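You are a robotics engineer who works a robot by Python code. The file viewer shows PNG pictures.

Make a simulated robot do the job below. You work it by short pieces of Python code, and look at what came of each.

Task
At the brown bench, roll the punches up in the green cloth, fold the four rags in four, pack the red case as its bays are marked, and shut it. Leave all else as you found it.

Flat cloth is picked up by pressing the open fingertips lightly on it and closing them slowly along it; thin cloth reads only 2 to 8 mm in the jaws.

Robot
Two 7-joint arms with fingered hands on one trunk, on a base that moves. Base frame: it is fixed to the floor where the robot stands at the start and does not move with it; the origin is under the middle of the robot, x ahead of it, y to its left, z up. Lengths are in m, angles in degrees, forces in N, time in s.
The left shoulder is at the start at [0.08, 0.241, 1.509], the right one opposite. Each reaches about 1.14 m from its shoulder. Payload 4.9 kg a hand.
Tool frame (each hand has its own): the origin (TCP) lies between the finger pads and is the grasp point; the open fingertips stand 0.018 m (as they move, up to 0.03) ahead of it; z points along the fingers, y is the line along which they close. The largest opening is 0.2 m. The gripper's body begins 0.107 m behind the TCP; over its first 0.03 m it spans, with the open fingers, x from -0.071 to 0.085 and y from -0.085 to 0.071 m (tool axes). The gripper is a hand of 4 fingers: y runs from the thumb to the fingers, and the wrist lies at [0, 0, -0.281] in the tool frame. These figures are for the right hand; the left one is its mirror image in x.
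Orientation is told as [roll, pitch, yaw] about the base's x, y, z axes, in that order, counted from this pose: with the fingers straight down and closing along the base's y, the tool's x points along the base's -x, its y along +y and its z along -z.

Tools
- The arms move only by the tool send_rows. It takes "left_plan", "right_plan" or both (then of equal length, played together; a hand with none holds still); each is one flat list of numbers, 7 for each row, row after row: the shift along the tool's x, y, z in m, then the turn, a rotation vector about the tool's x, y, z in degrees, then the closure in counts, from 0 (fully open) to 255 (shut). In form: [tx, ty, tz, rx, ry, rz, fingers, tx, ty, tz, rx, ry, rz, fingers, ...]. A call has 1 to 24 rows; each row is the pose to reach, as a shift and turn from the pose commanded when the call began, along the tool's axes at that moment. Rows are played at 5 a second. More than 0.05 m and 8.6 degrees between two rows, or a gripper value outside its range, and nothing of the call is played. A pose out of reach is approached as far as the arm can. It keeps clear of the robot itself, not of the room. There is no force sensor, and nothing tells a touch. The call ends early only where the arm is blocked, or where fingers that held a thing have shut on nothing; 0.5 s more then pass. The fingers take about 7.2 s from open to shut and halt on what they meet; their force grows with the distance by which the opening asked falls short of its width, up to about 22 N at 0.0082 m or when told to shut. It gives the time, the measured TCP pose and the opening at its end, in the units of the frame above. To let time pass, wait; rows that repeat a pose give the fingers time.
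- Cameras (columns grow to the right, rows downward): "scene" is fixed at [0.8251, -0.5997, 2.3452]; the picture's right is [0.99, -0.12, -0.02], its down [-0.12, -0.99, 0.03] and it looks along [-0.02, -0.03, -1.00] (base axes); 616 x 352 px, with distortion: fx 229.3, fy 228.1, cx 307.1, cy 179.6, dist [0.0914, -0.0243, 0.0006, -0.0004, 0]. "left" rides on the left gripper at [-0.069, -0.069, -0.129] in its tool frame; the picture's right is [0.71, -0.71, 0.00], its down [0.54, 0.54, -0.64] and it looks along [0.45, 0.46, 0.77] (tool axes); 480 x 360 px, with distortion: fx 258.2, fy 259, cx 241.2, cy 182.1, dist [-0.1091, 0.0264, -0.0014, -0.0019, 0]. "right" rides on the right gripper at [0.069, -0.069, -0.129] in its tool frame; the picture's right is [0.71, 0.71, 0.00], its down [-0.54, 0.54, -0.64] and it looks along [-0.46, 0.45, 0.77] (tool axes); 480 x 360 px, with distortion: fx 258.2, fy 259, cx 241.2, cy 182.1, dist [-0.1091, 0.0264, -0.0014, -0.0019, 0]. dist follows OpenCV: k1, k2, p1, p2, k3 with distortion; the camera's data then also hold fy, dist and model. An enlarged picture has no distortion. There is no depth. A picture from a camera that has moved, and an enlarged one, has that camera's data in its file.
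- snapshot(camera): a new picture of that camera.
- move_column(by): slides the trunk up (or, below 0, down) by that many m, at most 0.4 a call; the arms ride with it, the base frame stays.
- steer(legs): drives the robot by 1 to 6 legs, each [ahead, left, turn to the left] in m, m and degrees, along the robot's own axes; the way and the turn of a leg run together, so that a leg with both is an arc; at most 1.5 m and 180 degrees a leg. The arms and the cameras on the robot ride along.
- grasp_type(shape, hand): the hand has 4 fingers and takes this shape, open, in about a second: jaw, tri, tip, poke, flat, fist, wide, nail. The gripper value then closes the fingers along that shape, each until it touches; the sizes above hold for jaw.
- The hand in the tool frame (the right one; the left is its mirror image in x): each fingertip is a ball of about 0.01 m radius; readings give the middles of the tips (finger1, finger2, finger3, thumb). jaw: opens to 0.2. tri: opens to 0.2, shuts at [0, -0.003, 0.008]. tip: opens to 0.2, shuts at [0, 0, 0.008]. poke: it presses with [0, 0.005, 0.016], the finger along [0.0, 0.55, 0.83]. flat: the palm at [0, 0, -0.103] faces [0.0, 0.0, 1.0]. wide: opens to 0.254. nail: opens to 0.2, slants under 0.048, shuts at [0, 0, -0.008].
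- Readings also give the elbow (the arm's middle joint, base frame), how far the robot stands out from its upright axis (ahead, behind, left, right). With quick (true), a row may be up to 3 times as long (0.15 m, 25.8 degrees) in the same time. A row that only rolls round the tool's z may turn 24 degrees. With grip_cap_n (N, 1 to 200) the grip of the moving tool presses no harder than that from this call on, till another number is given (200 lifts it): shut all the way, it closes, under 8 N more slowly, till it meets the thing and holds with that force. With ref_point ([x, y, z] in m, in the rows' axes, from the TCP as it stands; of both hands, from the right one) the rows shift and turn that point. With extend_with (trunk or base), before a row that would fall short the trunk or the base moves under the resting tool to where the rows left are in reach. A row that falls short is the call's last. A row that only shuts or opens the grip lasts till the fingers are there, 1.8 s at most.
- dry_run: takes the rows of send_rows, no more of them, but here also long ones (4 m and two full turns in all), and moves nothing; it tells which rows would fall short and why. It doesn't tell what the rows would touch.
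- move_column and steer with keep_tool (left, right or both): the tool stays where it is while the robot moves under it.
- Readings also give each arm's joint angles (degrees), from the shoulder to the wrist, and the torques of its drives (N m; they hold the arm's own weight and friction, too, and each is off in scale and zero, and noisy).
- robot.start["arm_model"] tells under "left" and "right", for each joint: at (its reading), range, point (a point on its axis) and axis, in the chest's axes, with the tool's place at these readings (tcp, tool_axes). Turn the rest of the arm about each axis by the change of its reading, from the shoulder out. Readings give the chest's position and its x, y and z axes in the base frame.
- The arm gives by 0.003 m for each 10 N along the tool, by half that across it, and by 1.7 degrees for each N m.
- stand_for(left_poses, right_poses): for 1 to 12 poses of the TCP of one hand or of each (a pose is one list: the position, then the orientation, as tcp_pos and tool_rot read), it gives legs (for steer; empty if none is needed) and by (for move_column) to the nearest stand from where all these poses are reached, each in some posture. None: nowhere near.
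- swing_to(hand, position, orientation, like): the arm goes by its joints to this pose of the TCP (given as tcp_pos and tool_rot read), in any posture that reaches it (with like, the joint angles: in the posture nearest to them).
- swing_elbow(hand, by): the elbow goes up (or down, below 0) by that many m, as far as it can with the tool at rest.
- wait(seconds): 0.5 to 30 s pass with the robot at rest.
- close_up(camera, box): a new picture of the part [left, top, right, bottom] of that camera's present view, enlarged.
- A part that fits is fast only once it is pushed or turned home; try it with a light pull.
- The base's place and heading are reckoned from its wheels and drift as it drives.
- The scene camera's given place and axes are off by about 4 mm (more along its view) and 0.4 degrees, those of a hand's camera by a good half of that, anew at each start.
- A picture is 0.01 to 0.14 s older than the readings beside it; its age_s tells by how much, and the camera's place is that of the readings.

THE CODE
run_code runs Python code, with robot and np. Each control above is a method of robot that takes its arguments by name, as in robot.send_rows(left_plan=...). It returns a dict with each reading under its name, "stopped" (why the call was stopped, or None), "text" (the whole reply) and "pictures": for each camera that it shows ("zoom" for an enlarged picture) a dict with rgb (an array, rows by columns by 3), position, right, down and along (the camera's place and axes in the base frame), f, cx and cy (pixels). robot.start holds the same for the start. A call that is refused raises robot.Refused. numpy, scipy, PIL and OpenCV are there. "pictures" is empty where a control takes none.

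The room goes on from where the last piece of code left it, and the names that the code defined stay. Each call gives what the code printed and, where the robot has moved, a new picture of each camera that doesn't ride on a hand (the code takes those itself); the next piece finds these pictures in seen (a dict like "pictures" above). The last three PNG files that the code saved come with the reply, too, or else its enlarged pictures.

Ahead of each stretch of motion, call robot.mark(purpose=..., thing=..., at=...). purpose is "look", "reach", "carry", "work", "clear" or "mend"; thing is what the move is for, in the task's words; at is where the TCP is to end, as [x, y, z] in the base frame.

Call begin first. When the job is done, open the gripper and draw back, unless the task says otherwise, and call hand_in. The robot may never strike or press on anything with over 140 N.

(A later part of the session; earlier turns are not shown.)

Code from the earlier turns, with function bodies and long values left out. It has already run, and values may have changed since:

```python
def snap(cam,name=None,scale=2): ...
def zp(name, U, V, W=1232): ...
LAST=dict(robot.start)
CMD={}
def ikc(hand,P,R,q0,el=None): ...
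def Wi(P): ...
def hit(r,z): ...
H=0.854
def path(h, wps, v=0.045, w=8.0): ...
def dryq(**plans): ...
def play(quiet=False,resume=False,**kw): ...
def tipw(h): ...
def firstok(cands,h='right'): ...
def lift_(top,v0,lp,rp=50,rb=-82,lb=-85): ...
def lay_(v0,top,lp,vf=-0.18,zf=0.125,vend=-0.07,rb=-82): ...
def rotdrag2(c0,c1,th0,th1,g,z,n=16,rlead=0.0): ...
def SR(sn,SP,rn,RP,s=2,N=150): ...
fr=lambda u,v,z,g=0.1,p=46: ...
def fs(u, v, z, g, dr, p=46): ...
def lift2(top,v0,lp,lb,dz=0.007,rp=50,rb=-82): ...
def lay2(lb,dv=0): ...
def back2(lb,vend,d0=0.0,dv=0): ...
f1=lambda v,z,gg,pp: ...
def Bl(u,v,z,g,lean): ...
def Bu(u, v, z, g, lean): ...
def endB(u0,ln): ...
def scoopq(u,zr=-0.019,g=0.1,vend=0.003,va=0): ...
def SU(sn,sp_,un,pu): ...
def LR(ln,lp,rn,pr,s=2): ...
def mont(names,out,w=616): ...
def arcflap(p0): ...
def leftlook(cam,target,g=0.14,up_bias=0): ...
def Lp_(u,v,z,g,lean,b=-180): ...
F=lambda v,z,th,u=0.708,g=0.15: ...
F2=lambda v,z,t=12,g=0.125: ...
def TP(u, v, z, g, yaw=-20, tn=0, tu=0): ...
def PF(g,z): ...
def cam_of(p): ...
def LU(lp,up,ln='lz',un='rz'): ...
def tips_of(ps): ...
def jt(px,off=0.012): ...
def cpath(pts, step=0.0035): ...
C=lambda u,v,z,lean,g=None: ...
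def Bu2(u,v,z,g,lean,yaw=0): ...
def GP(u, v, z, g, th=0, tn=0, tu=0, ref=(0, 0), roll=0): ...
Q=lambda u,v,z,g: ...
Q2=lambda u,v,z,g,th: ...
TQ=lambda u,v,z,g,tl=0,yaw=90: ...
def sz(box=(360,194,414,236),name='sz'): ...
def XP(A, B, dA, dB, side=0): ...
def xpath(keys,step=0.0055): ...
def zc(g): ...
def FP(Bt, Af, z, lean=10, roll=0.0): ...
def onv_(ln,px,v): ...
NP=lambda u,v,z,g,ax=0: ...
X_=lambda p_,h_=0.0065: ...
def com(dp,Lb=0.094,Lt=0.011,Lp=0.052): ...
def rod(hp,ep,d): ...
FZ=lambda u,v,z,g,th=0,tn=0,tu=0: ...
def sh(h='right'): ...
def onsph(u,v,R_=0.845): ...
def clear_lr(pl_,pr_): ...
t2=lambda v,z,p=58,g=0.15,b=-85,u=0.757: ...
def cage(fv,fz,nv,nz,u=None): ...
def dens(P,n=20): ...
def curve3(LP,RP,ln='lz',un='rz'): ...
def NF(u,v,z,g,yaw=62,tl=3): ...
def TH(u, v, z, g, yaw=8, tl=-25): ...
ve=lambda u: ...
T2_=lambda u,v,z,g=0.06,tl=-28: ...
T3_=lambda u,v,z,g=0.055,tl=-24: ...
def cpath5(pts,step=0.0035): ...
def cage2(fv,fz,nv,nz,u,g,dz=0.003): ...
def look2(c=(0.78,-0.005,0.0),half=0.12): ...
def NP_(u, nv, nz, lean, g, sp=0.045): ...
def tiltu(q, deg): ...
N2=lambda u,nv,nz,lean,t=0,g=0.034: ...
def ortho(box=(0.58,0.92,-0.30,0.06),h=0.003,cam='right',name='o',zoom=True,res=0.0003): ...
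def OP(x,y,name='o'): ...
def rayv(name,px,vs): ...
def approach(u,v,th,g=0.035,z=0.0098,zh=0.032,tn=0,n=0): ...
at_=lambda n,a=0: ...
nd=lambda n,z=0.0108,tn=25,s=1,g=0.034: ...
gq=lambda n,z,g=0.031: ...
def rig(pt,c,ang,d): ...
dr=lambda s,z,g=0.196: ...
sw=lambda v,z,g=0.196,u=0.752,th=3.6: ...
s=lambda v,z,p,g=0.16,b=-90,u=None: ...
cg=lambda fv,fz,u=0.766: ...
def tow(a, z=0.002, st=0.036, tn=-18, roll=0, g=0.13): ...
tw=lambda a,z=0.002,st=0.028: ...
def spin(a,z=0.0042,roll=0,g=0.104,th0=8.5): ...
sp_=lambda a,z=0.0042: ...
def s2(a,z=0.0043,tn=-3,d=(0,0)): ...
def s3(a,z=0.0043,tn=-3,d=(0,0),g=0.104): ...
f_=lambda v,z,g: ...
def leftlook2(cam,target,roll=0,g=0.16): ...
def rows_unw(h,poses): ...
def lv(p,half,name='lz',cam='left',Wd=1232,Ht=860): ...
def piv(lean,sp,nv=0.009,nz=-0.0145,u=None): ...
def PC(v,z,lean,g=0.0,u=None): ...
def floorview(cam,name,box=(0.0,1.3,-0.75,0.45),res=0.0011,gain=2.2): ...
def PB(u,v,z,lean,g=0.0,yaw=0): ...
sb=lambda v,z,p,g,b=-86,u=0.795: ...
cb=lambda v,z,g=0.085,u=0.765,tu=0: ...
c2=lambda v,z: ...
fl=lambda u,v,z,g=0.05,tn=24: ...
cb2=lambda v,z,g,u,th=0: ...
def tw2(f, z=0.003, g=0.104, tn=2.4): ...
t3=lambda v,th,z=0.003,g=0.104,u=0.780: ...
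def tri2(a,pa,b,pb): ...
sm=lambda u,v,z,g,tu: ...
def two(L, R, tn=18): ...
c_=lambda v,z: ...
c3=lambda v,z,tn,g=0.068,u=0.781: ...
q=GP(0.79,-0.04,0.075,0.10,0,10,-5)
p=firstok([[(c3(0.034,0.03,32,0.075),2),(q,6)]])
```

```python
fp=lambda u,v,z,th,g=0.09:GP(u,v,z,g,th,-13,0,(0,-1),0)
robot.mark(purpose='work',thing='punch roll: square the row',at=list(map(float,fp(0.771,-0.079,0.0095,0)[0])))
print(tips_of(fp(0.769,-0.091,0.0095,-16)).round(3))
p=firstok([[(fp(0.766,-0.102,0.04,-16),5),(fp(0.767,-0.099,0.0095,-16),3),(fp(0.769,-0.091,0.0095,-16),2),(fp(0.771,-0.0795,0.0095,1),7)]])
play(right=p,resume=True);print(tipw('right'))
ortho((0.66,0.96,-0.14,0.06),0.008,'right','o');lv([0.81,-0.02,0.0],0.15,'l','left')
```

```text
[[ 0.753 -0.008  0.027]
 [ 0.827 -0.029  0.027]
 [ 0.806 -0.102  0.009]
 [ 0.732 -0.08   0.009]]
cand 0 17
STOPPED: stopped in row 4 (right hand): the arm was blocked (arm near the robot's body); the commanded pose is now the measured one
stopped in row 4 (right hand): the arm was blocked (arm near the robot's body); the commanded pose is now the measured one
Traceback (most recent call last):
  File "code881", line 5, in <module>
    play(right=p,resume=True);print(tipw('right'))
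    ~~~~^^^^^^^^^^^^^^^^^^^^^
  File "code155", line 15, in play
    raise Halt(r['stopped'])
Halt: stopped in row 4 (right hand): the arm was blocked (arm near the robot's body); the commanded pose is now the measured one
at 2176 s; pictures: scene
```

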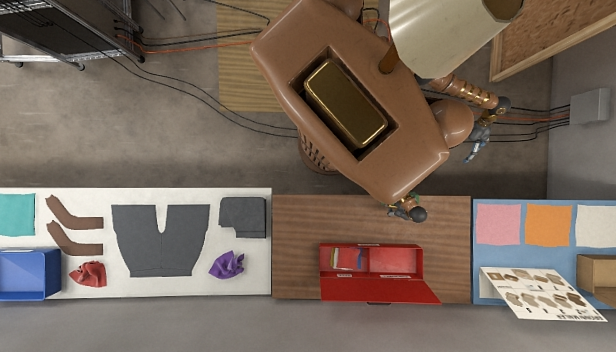

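```python
print(LAST['right_joint angles'],tipw('right'),sh()[[1,3,5]].round(3),LAST['right_joint torques'])
lv([0.81,-0.02,0.0],0.15,'l','left')
q=np.array(LAST['right_joint angles'])
for tn in (0,-3,-6,-13):
    ps=GP(0.769,-0.091,0.0095,0.1,-16,tn,0,(0,-1),0);print(tn,ikc('right',ps[0],ps[1],q)[0].round())
```

```text
[52.9, -13.4, 52.4, 123.8, 16.0, -114.3, -91.3] [[ 0.7476 -0.0084  0.0608]
 [ 0.8265 -0.0207  0.0642]
 [ 0.8148 -0.099   0.0611]
 [ 0.7358 -0.0875  0.0571]] [[ 0.637  0.308  1.508]
 [ 0.553  0.285  1.067]
 [ 0.759 -0.046  1.209]] [-1.53, 1.77, 0.94, 8.5, -0.12, -0.27, 0.06]
0 [  52.  -14.   49.  116.   11. -107.  -84.]
-3 [  53.  -12.   51.  115.   12. -110.  -86.]
-6 [  53.   -9.   54.  114.   13. -113.  -89.]
-13 [  25.  -14.   79.  110.   26. -115.  -82.]
at 2176 s; pictures: z_l.png
```

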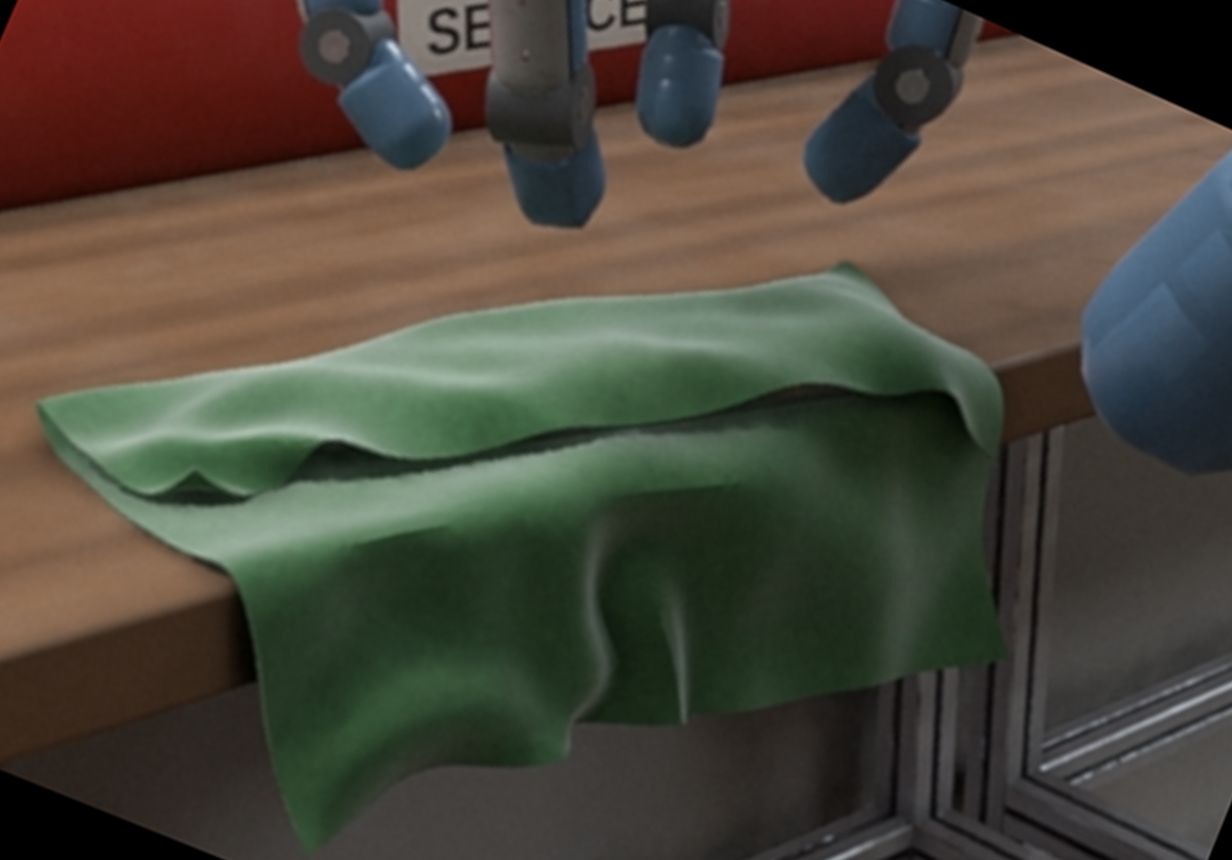

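```python
fp=lambda u,v,z,th,g=0.102,tn=-2:GP(u,v,z,g,th,tn,0,(0,-1),0)
print(tips_of(fp(0.771,-0.092,0.0095,-16)).round(3))
p=firstok([[(fp(0.769,-0.100,0.035,-16,0.102,2),3),(fp(0.769,-0.099,0.0095,-16),3),(fp(0.771,-0.092,0.0095,-16),2),(fp(0.773,-0.080,0.0095,1),7)]])
play(right=p,resume=True);print(tipw('right'))
ortho((0.66,0.96,-0.14,0.06),0.008,'right','o');lv([0.81,-0.02,0.0],0.15,'l','left')
```

```text
[[ 0.753  0.002  0.012]
 [ 0.836 -0.022  0.012]
 [ 0.812 -0.104  0.009]
 [ 0.73  -0.08   0.009]]
cand 0 15
right t 2179.0 tcp [ 0.7728 -0.0378  0.8731] err [ 0.5 -0.3  0.1] gap 0.1017 q [57.4, -16.4, 43.9, 119.9, 13.4, -108.7, -99.3]
[[ 0.7294  0.0042  0.012 ]
 [ 0.8158  0.0063  0.0115]
 [ 0.8162 -0.0812  0.0102]
 [ 0.7307 -0.0812  0.0095]]
at 2179 s; pictures: scene, z_o.png, z_l.png
```

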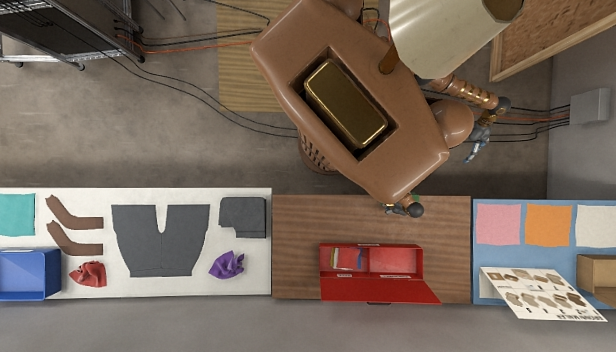

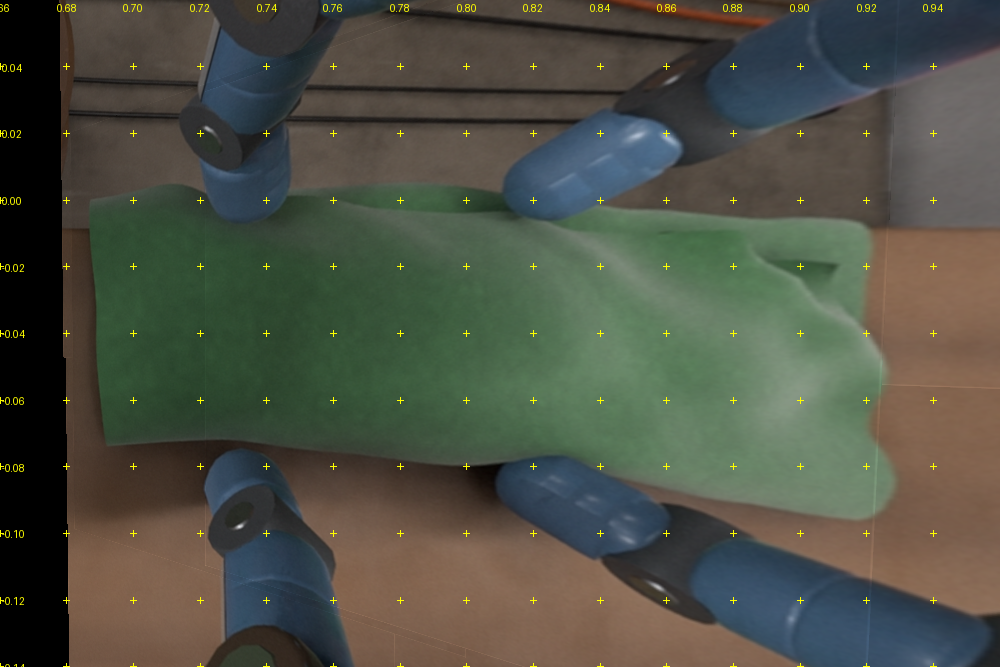

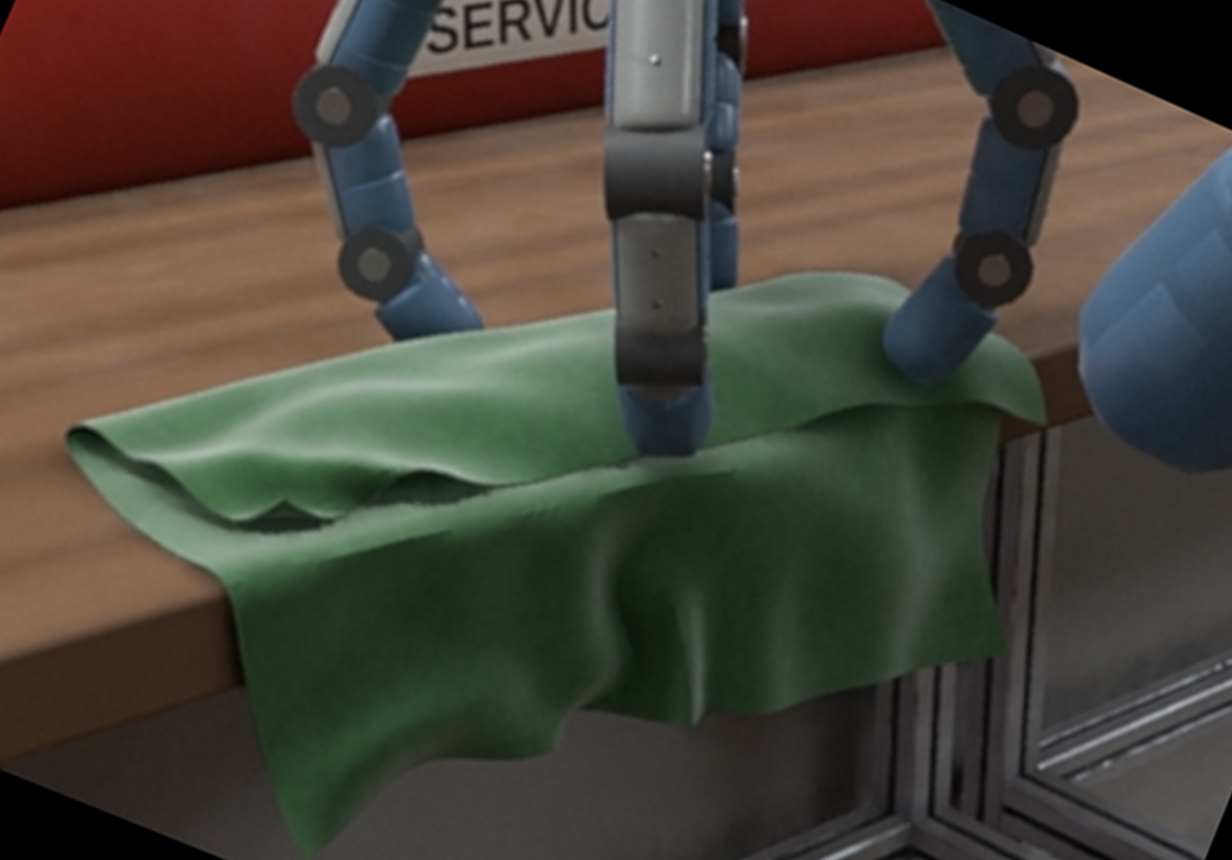

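```python
for px in [(1005,655),(880,690),(695,722),(560,750),(450,762),(315,858)]:print(px,rayv('l',px,[0.0,0.015]))
U0=0.803
robot.mark(purpose='work',thing='green cloth: roll the flap over the punches',at=list(map(float,s(-0.06,0.036,36,0.14)[0])))
wp=[(fp(0.773,-0.082,0.035,1,0.108,0),2),GP(0.79,0.01,0.07,0.125,0,16),(s(0.11,0.0,56,0.15),7),(s(0.10,-0.05,36,0.16),4),(s(0.07,-0.09,18,0.16),4),(s(0.04,-0.096,12,0.16),2),(s(-0.013,-0.094,12,0.16),4),(s(-0.013,-0.056,12,0.128),6),(s(-0.002,-0.049,12,0.122),1),(s(0.011,-0.044,12,0.12),2),(s(0.013,-0.016,12,0.12),3),(s(0.019,0.004,12,0.12),2)]
p=firstok([wp]);print(clear_lr(CMD['left'],p),min(tips_of(q)[2,2] for q in p[2:]))
play(right=p,resume=True);print(tipw('right'))
lv([0.80,0.0,0.0],0.16,'l','left');snap('right','r')
```

```text
(1005, 655) [[0.686, 0.0, -0.09], [0.703, 0.015, -0.079]]
(880, 690) [[0.735, 0.0, -0.085], [0.751, 0.015, -0.075]]
(695, 722) [[0.801, 0.0, -0.074], [0.814, 0.015, -0.064]]
(560, 750) [[0.844, 0.0, -0.068], [0.855, 0.015, -0.058]]
(450, 762) [[0.876, 0.0, -0.061], [0.886, 0.015, -0.051]]
(315, 858) [[0.913, 0.0, -0.072], [0.922, 0.015, -0.062]]
cand 0 40
0.11666685766189797 0.027806209464960374
right t 2188.8 tcp [0.8033 0.0167 0.9078] err [0.3 0.1 0.1] gap 0.1194 q [73.4, -37.1, -11.0, 109.9, -90.0, -67.5, -32.0]
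[[ 0.7547  0.0197  0.0043]
 [ 0.8517  0.0192  0.0052]
 [ 0.8529 -0.0012  0.1015]
 [ 0.7543 -0.0018  0.1004]]
at 2189 s; pictures: scene, z_l.png, s_r.png
```

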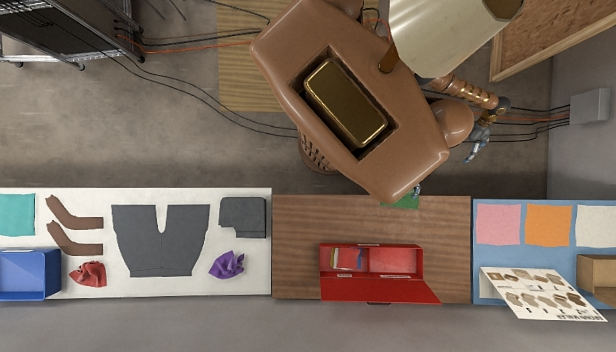

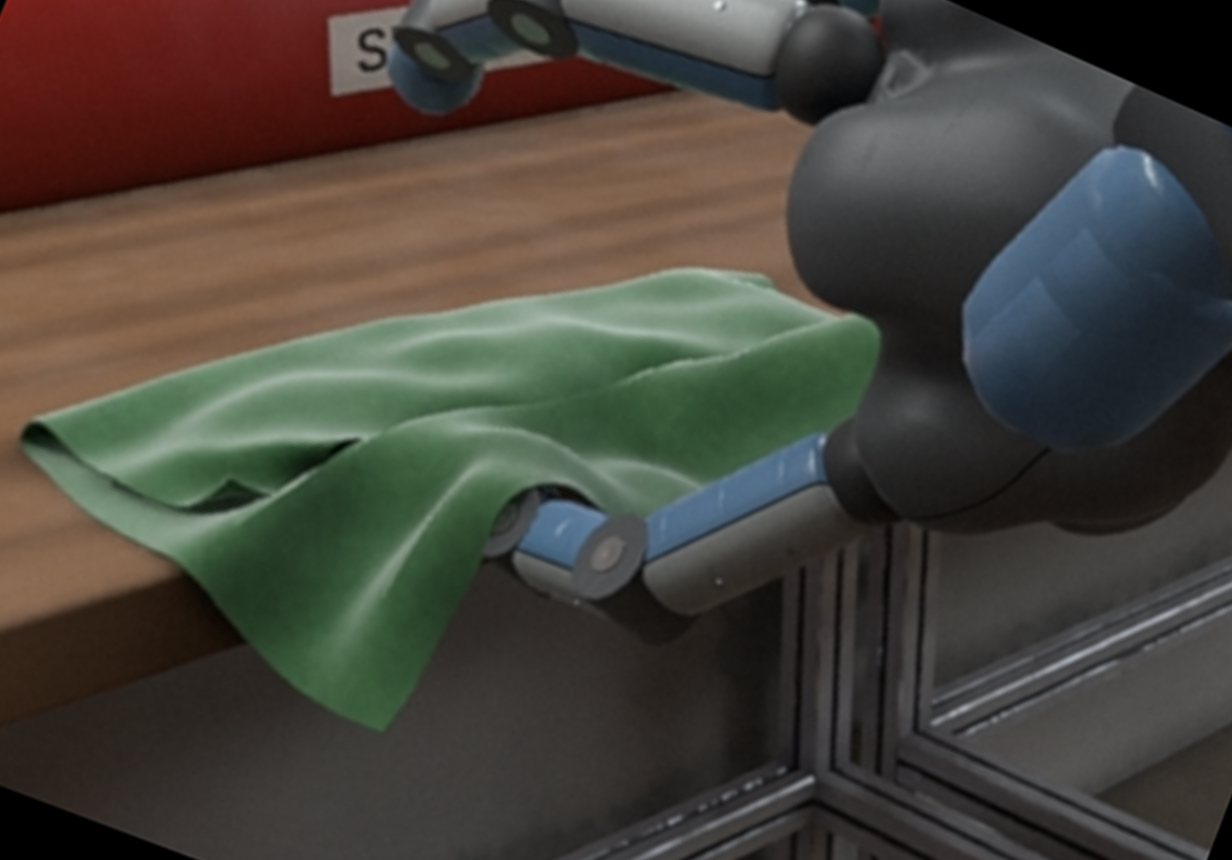

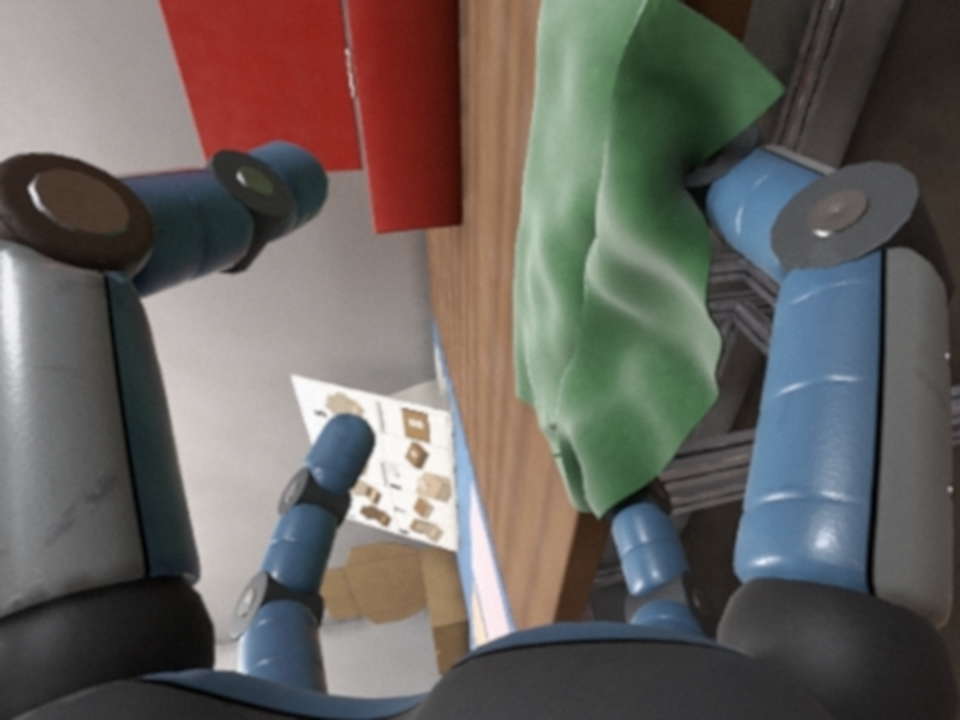

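```python
wp=[(s(0.017,0.023,13,0.128),2),(s(0.005,0.034,17,0.135),2),(s(-0.010,0.040,23,0.141),2)]
p=firstok([wp])
play(right=p,resume=True);print(tipw('right'))
lv([0.80,0.0,0.02],0.16,'l','left');snap('right','r')
```

```text
cand 0 6
right t 2190.8 tcp [ 0.8035 -0.0253  0.9486] err [ 0.4 -0.6 -0.6] gap 0.1386 q [75.9, -37.6, -6.0, 123.8, -69.7, -62.4, -52.7]
[[ 0.7483 -0.0104  0.04  ]
 [ 0.8605 -0.0108  0.0396]
 [ 0.8598 -0.055   0.1435]
 [ 0.746  -0.0537  0.1433]]
at 2191 s; pictures: scene, z_l.png, s_r.png
```

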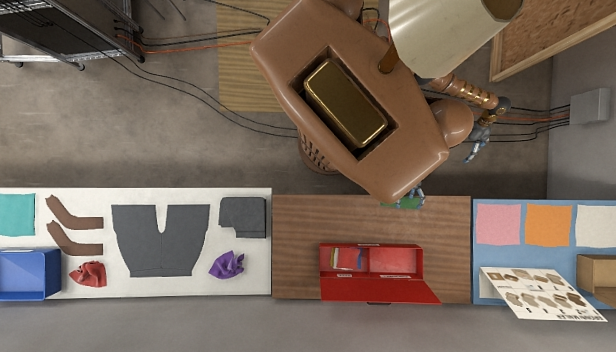

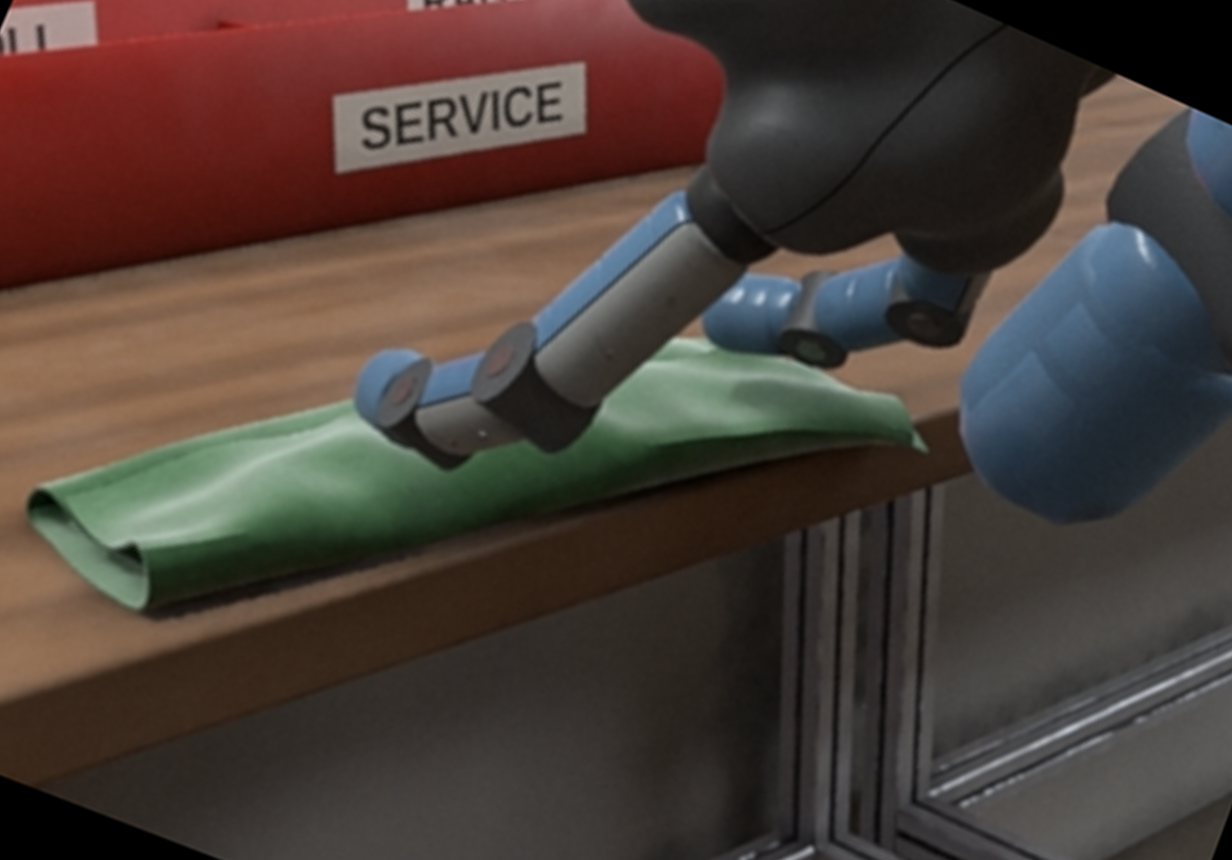

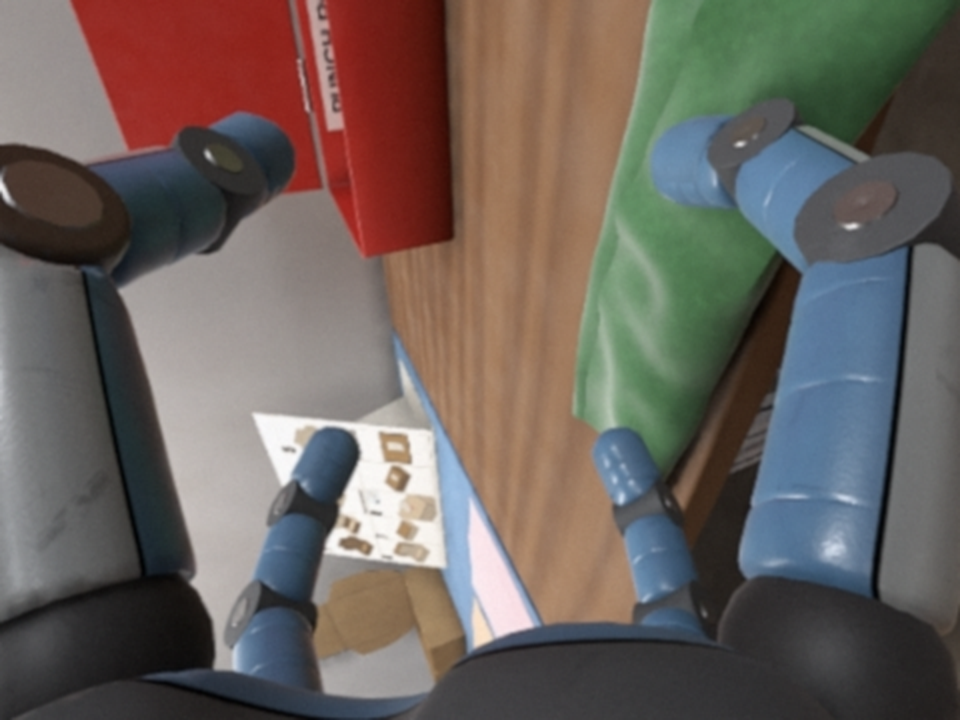

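```python
q=GP(0.655,-0.035,0.06,0.11,0,6,-44);print(cam_of(q),tips_of(q).round(3))
robot.mark(purpose='look',thing='punches in the roll',at=list(map(float,q[0])))
p=firstok([[(s(-0.01,0.06,35,0.135),2),GP(0.74,-0.03,0.085,0.12,0,25,-15),q]])
qq=np.array(LAST['right_joint angles'])
for ps in p[::3]+[p[-1]]:
    qq,e,a,E=ikc('right',ps[0],ps[1],qq);print(qq.round(),round(e,3),E.round(2))
play(right=p,resume=True)
lv([0.715,-0.04,0.004],0.055,'r','right');lv([0.80,-0.04,0.01],0.14,'l','left');sz([365,188,435,228])
```

```text
(array([ 0.49 , -0.021,  0.09 ]), array([ 0.99, -0.09, -0.1 ])) [[ 0.626  0.01   0.025]
 [ 0.691  0.01   0.088]
 [ 0.684 -0.08   0.095]
 [ 0.619 -0.08   0.032]]
["right hand would fall short: row 12 (row 12: the arm would meet the robot's body; short by 0.015 m and 6.0 degrees; another posture of the arm reaches"] right hand would fall short: row 12 (row 12: the arm would meet the robot's body; short by 0.015 m and 6.0 degrees; another posture of the arm reaches the last pose; with extend_with the robot looks for a place from which the rows are in reach)
Traceback (most recent call last):
  File "code886", line 5, in <module>
    for ps in p[::3]+[p[-1]]:
              ~^^^^^
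TypeError: 'NoneType' object is not subscriptable
at 2191 s; pictures: scene
```

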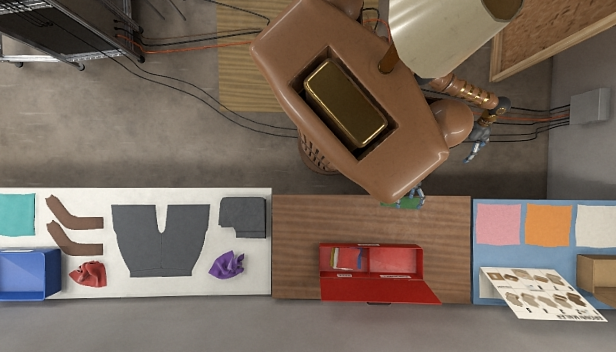

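```python
T=np.array([0.692,-0.04,0.013]);c=[]
for u in (0.66,0.69,0.72):
  for v in (-0.04,-0.08,-0.12):
    for th in (-15,0,15,30):
      for tn in (0,15,30,45):
        for tu in (-32,-40,-48):
          for z in (0.05,0.06):
            q=GP(u,v,z,0.08,th,tn,tu);cm,d=cam_of(q);tp=tips_of(q)
            lim=np.where((tp[:,0]>0.675)&(tp[:,1]>-0.095),0.034,0.016)
            if (tp[:,2]<lim).any() or cm[2]<0.05:continue
            r=T-cm;el=np.degrees(np.arctan2(-r[2],np.hypot(r[0],r[1])));az=np.degrees(np.arctan2(r[1],r[0]))
            off=np.degrees(np.arccos(r@d/np.linalg.norm(r)/np.linalg.norm(d)))
            if el<23 and abs(az)<22 and off<32:c.append((round(el),round(az),round(off),u,v,th,tn,tu,z))
print(len(c));ok=[]
c.sort(key=lambda x:x[0]+0.3*abs(x[1])+0.15*abs(x[7]))
for x in c[:150]:
    q=GP(x[3],x[4],x[8],0.08,x[5],x[6],x[7]);p=path('right',[(s(-0.01,0.06,35,0.135),2),GP(0.76,-0.06,0.085,0.11,0,25,-15),q])
    t=dryq(right=p)
    if 'every row' in t[0]:ok.append(x);print(x,len(p))
    if len(ok)>7:break
```

```text
105
(15, 2, 14, 0.66, -0.04, 15, 15, -48, 0.05) 12
(16, 0, 13, 0.66, -0.04, 0, 0, -48, 0.05) 13
(16, -1, 20, 0.66, -0.08, -15, 0, -48, 0.05) 12
(16, 1, 31, 0.66, -0.12, -15, 15, -48, 0.05) 12
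(17, 3, 16, 0.69, -0.04, 15, 15, -48, 0.05) 12
(18, 0, 16, 0.66, -0.04, 0, 0, -48, 0.06) 13
(18, 0, 16, 0.69, -0.04, 0, 0, -48, 0.05) 13
(15, 11, 18, 0.66, -0.08, 0, 0, -48, 0.05) 13
at 2191 s; pictures: scene
```

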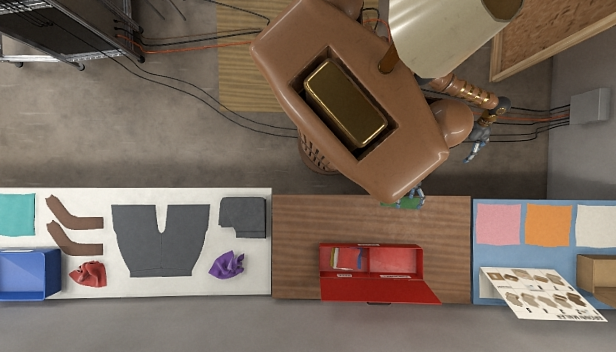

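```python
q=GP(0.688,-0.058,0.052,0.09,-3,0,-47);print(cam_of(q),tips_of(q).round(3))
robot.mark(purpose='look',thing='punches in the roll',at=list(map(float,q[0])))
p=firstok([[(s(-0.01,0.06,35,0.135),2),GP(0.76,-0.075,0.088,0.11,0,22,-15),(q,7)]])
print([tips_of(x)[:,2].min().round(3) for x in p])
play(right=p,resume=True)
lv([0.715,-0.04,0.004],0.055,'r','right');lv([0.80,-0.04,0.01],0.14,'l','left');sz([365,188,435,228])
```

```text
(array([ 0.521, -0.049,  0.074]), array([ 1.  , -0.06, -0.05])) [[ 0.664 -0.018  0.024]
 [ 0.716 -0.021  0.08 ]
 [ 0.712 -0.098  0.08 ]
 [ 0.66  -0.095  0.024]]
cand 0 14
[np.float64(0.05), np.float64(0.06), np.float64(0.059), np.float64(0.059), np.float64(0.059), np.float64(0.059), np.float64(0.06), np.float64(0.054), np.float64(0.048), np.float64(0.043), np.float64(0.038), np.float64(0.033), np.float64(0.028), np.float64(0.024)]
right t 2194.5 tcp [ 0.6828 -0.0583  0.9107] err [ 0.6 -0.6 -0.8] gap 0.0891 q [93.6, -18.6, 50.4, 111.6, 62.7, -99.8, -131.4]
at 2194 s; pictures: scene, z_r.png, z_l.png, z_sz.png
```

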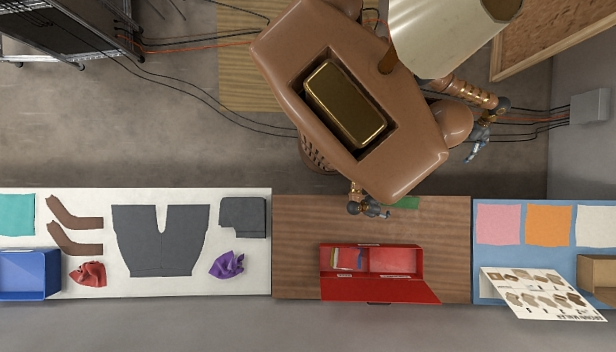

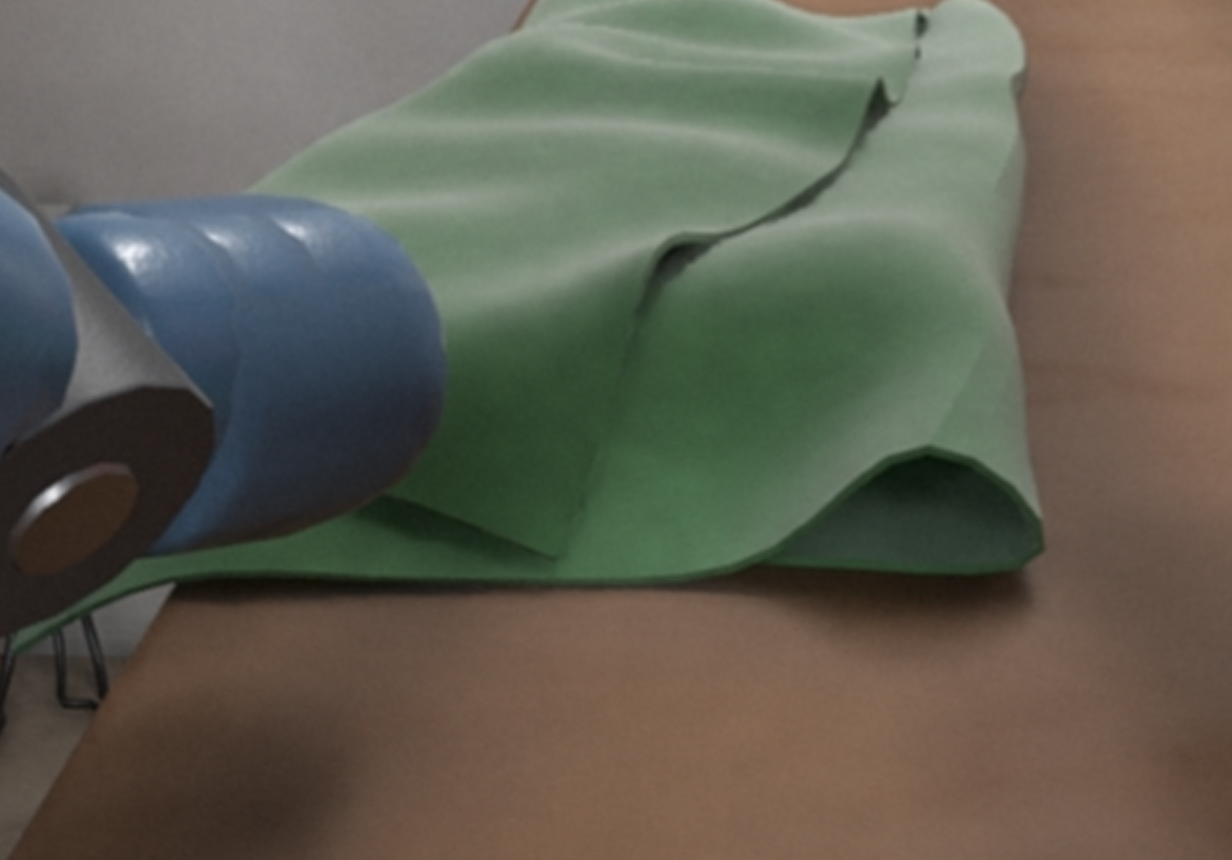

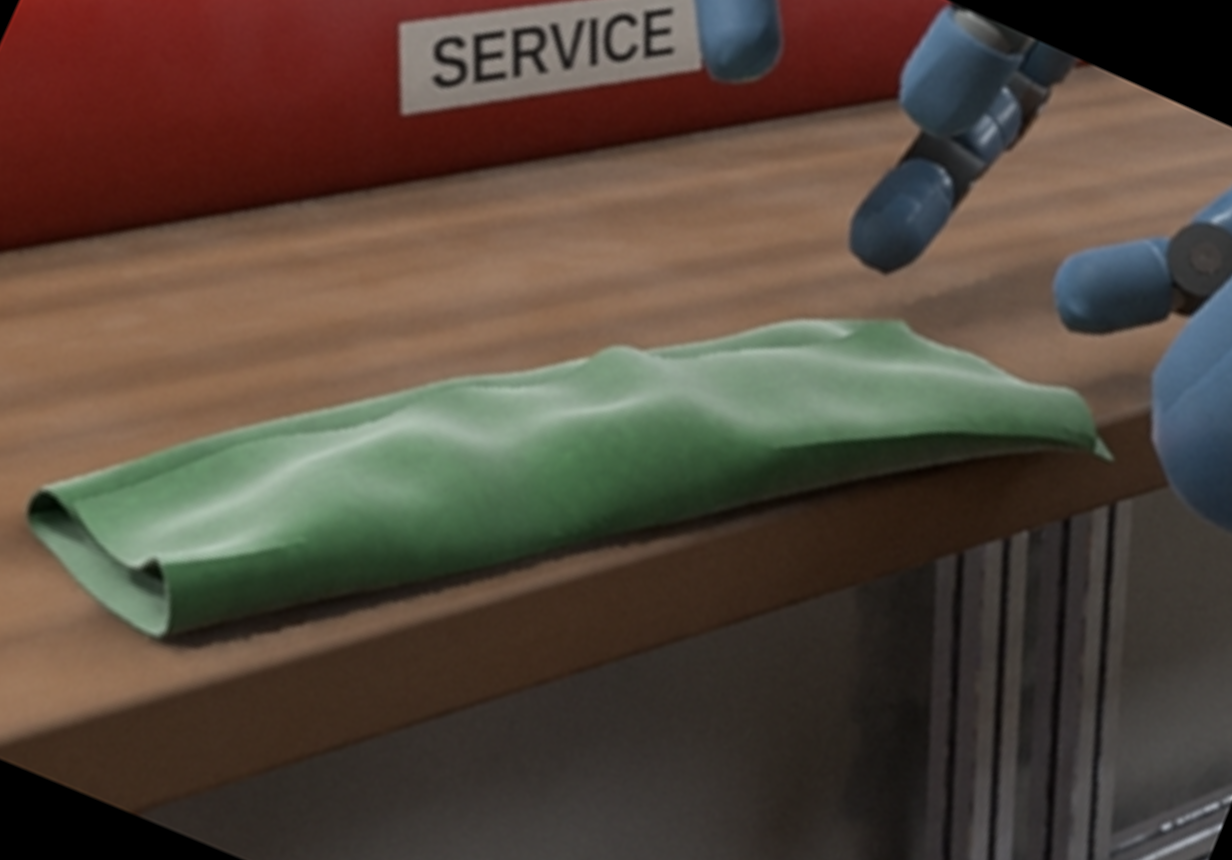

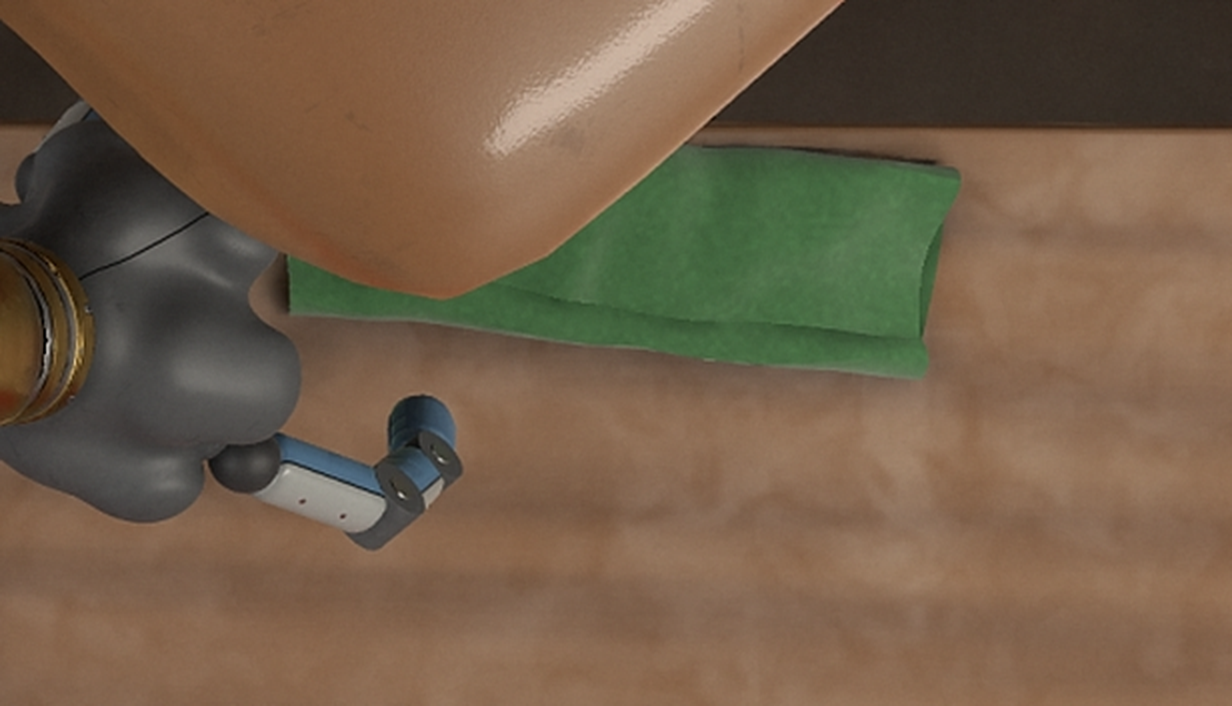

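```python
for px in [(880,215),(880,250),(880,290),(680,237),(520,280),(555,555),(880,82),(1040,545)]:
    print(px,[(Wi(hit(zp('r',*px),H+h_))-[0,0,H]).round(3).tolist() for h_ in (0.002,0.013,0.016,0.019)])
print(tri2('l',(905,322),'r',(930,450)),tri2('l',(810,322),'r',(900,218)),tri2('l',(625,347),'r',(880,82)))
print(np.array(LAST['chest position']),LAST['trunk travel left (down, up)'])
qq=np.array([78.,-35,0,125,-45,-65,-70])
for a in [(0.785,-0.115,0.066,45),(0.765,-0.2,0.15,42),(0.745,-0.30,0.18,40),(0.735,-0.40,0.18,36),(0.735,-0.45,0.16,34),(0.735,-0.455,0.10,30),(0.735,-0.455,0.06,28),(0.735,-0.43,0.035,20),(0.735,-0.41,0.02,10),(0.735,-0.40,0.015,5)]:
    ps=PB(*a);qq,e,an,E=ikc('right',ps[0],ps[1],qq);print(a,qq.round(),round(e,4),round(an,1),(E-[0,0,H]).round(2))
```

```text
(880, 215) [[0.804, -0.068, 0.002], [0.759, -0.065, 0.013], [0.747, -0.065, 0.016], [0.735, -0.064, 0.019]]
(880, 250) [[0.787, -0.067, 0.002], [0.745, -0.065, 0.013], [0.734, -0.064, 0.016], [0.722, -0.063, 0.019]]
(880, 290) [[0.769, -0.066, 0.002], [0.73, -0.064, 0.013], [0.72, -0.063, 0.016], [0.709, -0.063, 0.019]]
(680, 237) [[0.791, -0.043, 0.002], [0.749, -0.045, 0.013], [0.737, -0.045, 0.016], [0.726, -0.045, 0.019]]
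(520, 280) [[0.771, -0.026, 0.002], [0.732, -0.03, 0.013], [0.721, -0.031, 0.016], [0.711, -0.032, 0.019]]
(555, 555) [[0.69, -0.037, 0.002], [0.664, -0.039, 0.013], [0.657, -0.039, 0.016], [0.649, -0.04, 0.019]]
(880, 82) [[0.893, -0.072, 0.002], [0.834, -0.069, 0.013], [0.818, -0.068, 0.016], [0.803, -0.067, 0.019]]
(1040, 545) [[0.695, -0.075, 0.002], [0.667, -0.072, 0.013], [0.66, -0.07, 0.016], [0.653, -0.069, 0.019]]
(array([ 0.6858, -0.0644,  0.0114]), 0.0038) (array([ 0.7211, -0.0633,  0.0193]), 0.0065) (array([ 0.7782, -0.065 ,  0.0218]), 0.004)
[ 1.0532 -0.3583  1.5069] [-0.525, 0.315]
(0.785, -0.115, 0.066, 45) [ 78. -26.  13. 126. -26. -69. -88.] 0.0 0.0 [0.53 0.39 0.23]
(0.765, -0.2, 0.15, 42) [  82.  -13.   24.  129.  -14.  -80. -109.] 0.0 0.0 [0.6  0.33 0.21]
(0.745, -0.3, 0.18, 40) [  90.    3.   29.  120.  -10.  -84. -124.] 0.0 0.0 [0.69 0.25 0.21]
(0.735, -0.4, 0.18, 36) [  97.   18.   30.  104.  -11.  -84. -134.] 0.0 0.0 [0.75 0.15 0.24]
(0.735, -0.45, 0.16, 34) [ 101.   25.   30.   92.  -13.  -80. -136.] 0.0 0.0 [0.76 0.11 0.27]
(0.735, -0.455, 0.1, 30) [ 102.   26.   30.   84.  -13.  -77. -136.] 0.0 0.0 [0.76 0.1  0.27]
(0.735, -0.455, 0.06, 28) [ 103.   26.   31.   78.  -13.  -74. -136.] 0.0 0.0 [0.76 0.1  0.27]
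(0.735, -0.43, 0.035, 20) [ 104.   28.   31.   75.  -14.  -80. -136.] 0.0 0.0 [0.76 0.08 0.28]
(0.735, -0.41, 0.02, 10) [ 106.   32.   31.   68.  -16.  -87. -137.] 0.0 0.0 [0.76 0.06 0.3 ]
(0.735, -0.4, 0.015, 5) [ 107.   34.   31.   64.  -17.  -90. -137.] 0.0 0.0 [0.76 0.04 0.31]
at 2194 s; pictures: none, as the robot has not moved
```

```python
UC=0.786
robot.mark(purpose='reach',thing='punch roll',at=list(map(float,cage(-0.091,0.0105,0.0135,-0.0145,0.780)[0])))
wp=[GP(0.745,-0.055,0.08,0.115,0,6,-20),cage(-0.092,0.065,0.018,0.040,0.778),(cage(-0.093,0.03,0.018,0.003,0.779),2),(cage(-0.092,0.0105,0.0135,-0.0145,0.780),3)]
p=firstok([wp]);print(clear_lr(CMD['left'],p))
play(right=p,resume=True,grip_cap_n=12);print(tipw('right'))
ortho((0.66,0.96,-0.14,0.06),0.010,'right','o');lv([0.80,-0.02,0.0],0.14,'l','left')
```

```text
cand 0 12
0.2753198360406135
right t 2197.3 tcp [ 0.7807 -0.0373  0.8589] err [ 0.7  0.1 -0.9] gap 0.1314 q [70.4, -22.7, 24.2, 124.2, 0.6, -92.9, -94.2]
[[ 0.7278  0.0135 -0.0146]
 [ 0.8339  0.0123 -0.0153]
 [ 0.8338 -0.0911  0.0088]
 [ 0.7266 -0.0914  0.008 ]]
at 2197 s; pictures: scene, z_o.png, z_l.png
```

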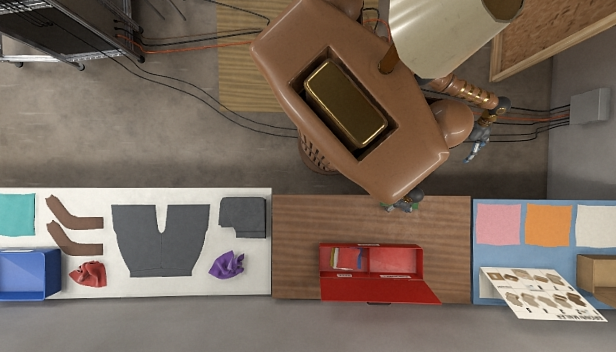

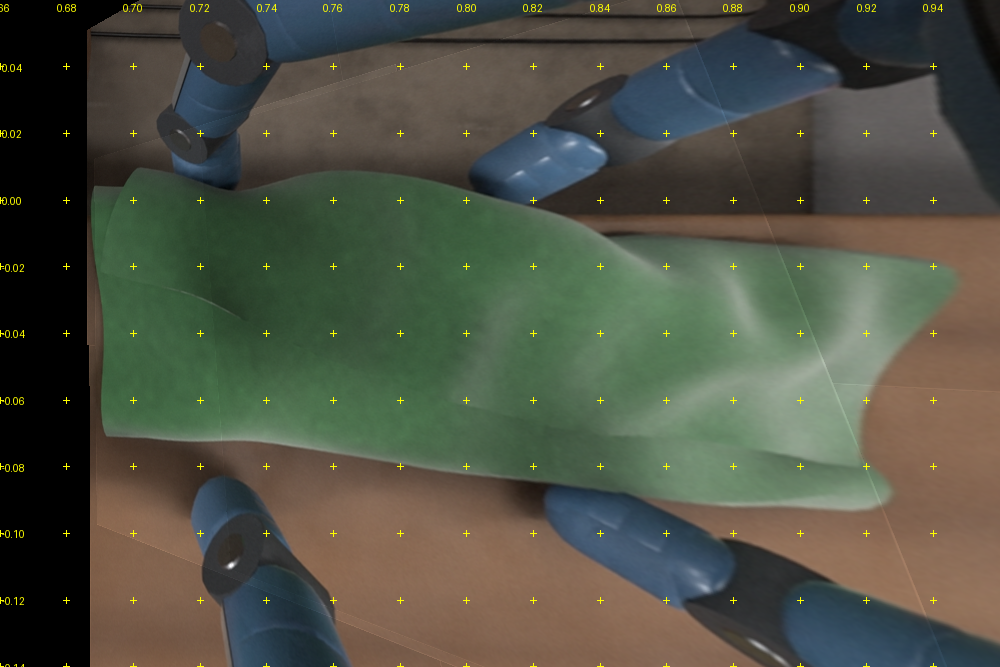

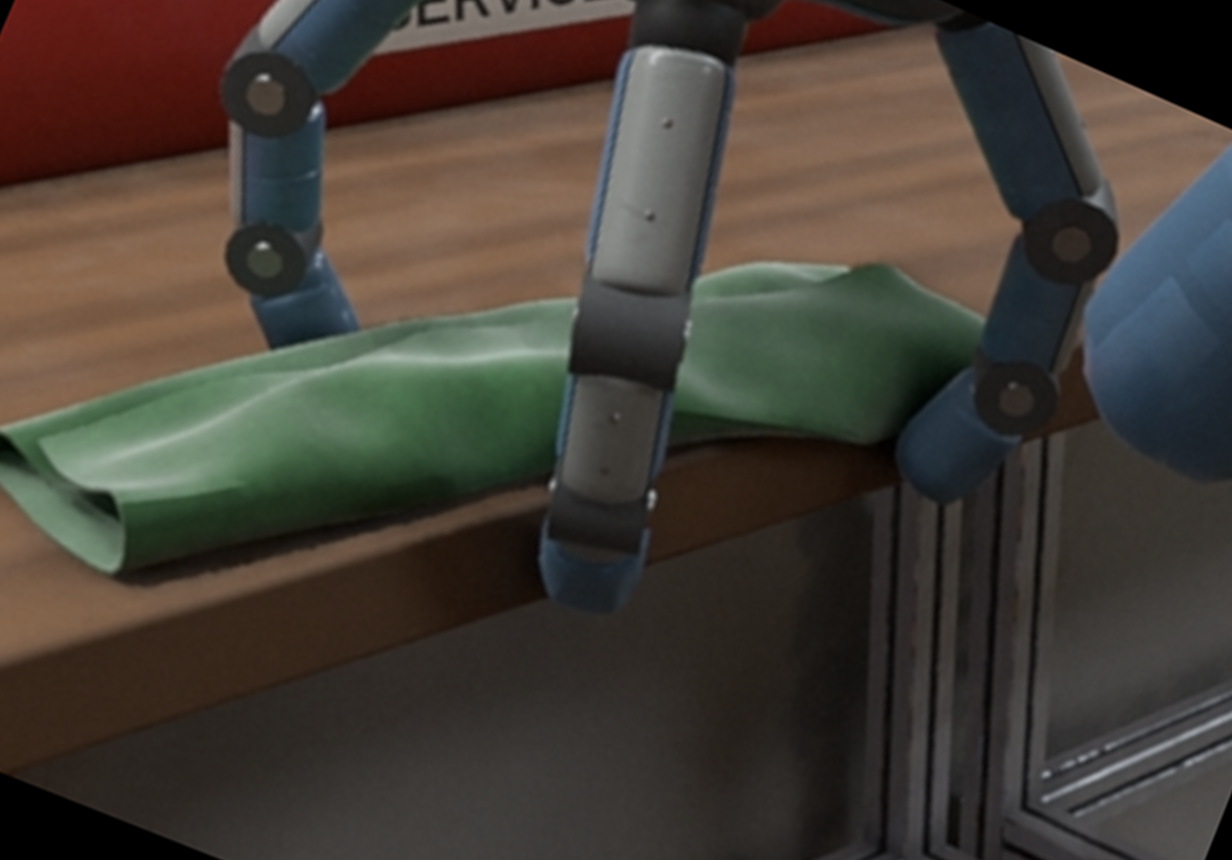

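```python
q=GP(0.768,-0.045,0.045,0.06,-10,4)
robot.mark(purpose='mend',thing='punch roll: outer flap slack',at=list(map(float,q[0])))
wp=[(cage(-0.090,0.02,0.024,-0.008,0.780),2),(cage(-0.085,0.05,0.026,0.03,0.778),2),(q,14)]
p=firstok([wp]);print([tips_of(x)[:,2].min().round(3) for x in p])
play(right=p,resume=True);print(tipw('right'))
ortho((0.66,0.96,-0.14,0.06),0.014,'right','o');lv([0.79,-0.03,0.01],0.13,'l','left');lv([0.75,-0.04,0.014],0.06,'r','right')
```

```text
cand 0 18
[np.float64(-0.011), np.float64(-0.008), np.float64(0.011), np.float64(0.03), np.float64(0.031), np.float64(0.032), np.float64(0.033), np.float64(0.034), np.float64(0.035), np.float64(0.036), np.float64(0.037), np.float64(0.038), np.float64(0.039), np.float64(0.04), np.float64(0.041), np.float64(0.042), np.float64(0.042), np.float64(0.043)]
right t 2201.4 tcp [ 0.7686 -0.0445  0.9069] err [ 0.5 -0.1 -0.1] gap 0.0615 q [72.9, -14.8, 30.7, 125.9, 5.3, -109.7, -93.3]
[[ 0.7466 -0.0135  0.0439]
 [ 0.8007 -0.0223  0.0434]
 [ 0.7914 -0.0771  0.0473]
 [ 0.7368 -0.067   0.0476]]
at 2201 s; pictures: scene, z_o.png, z_l.png, z_r.png
```

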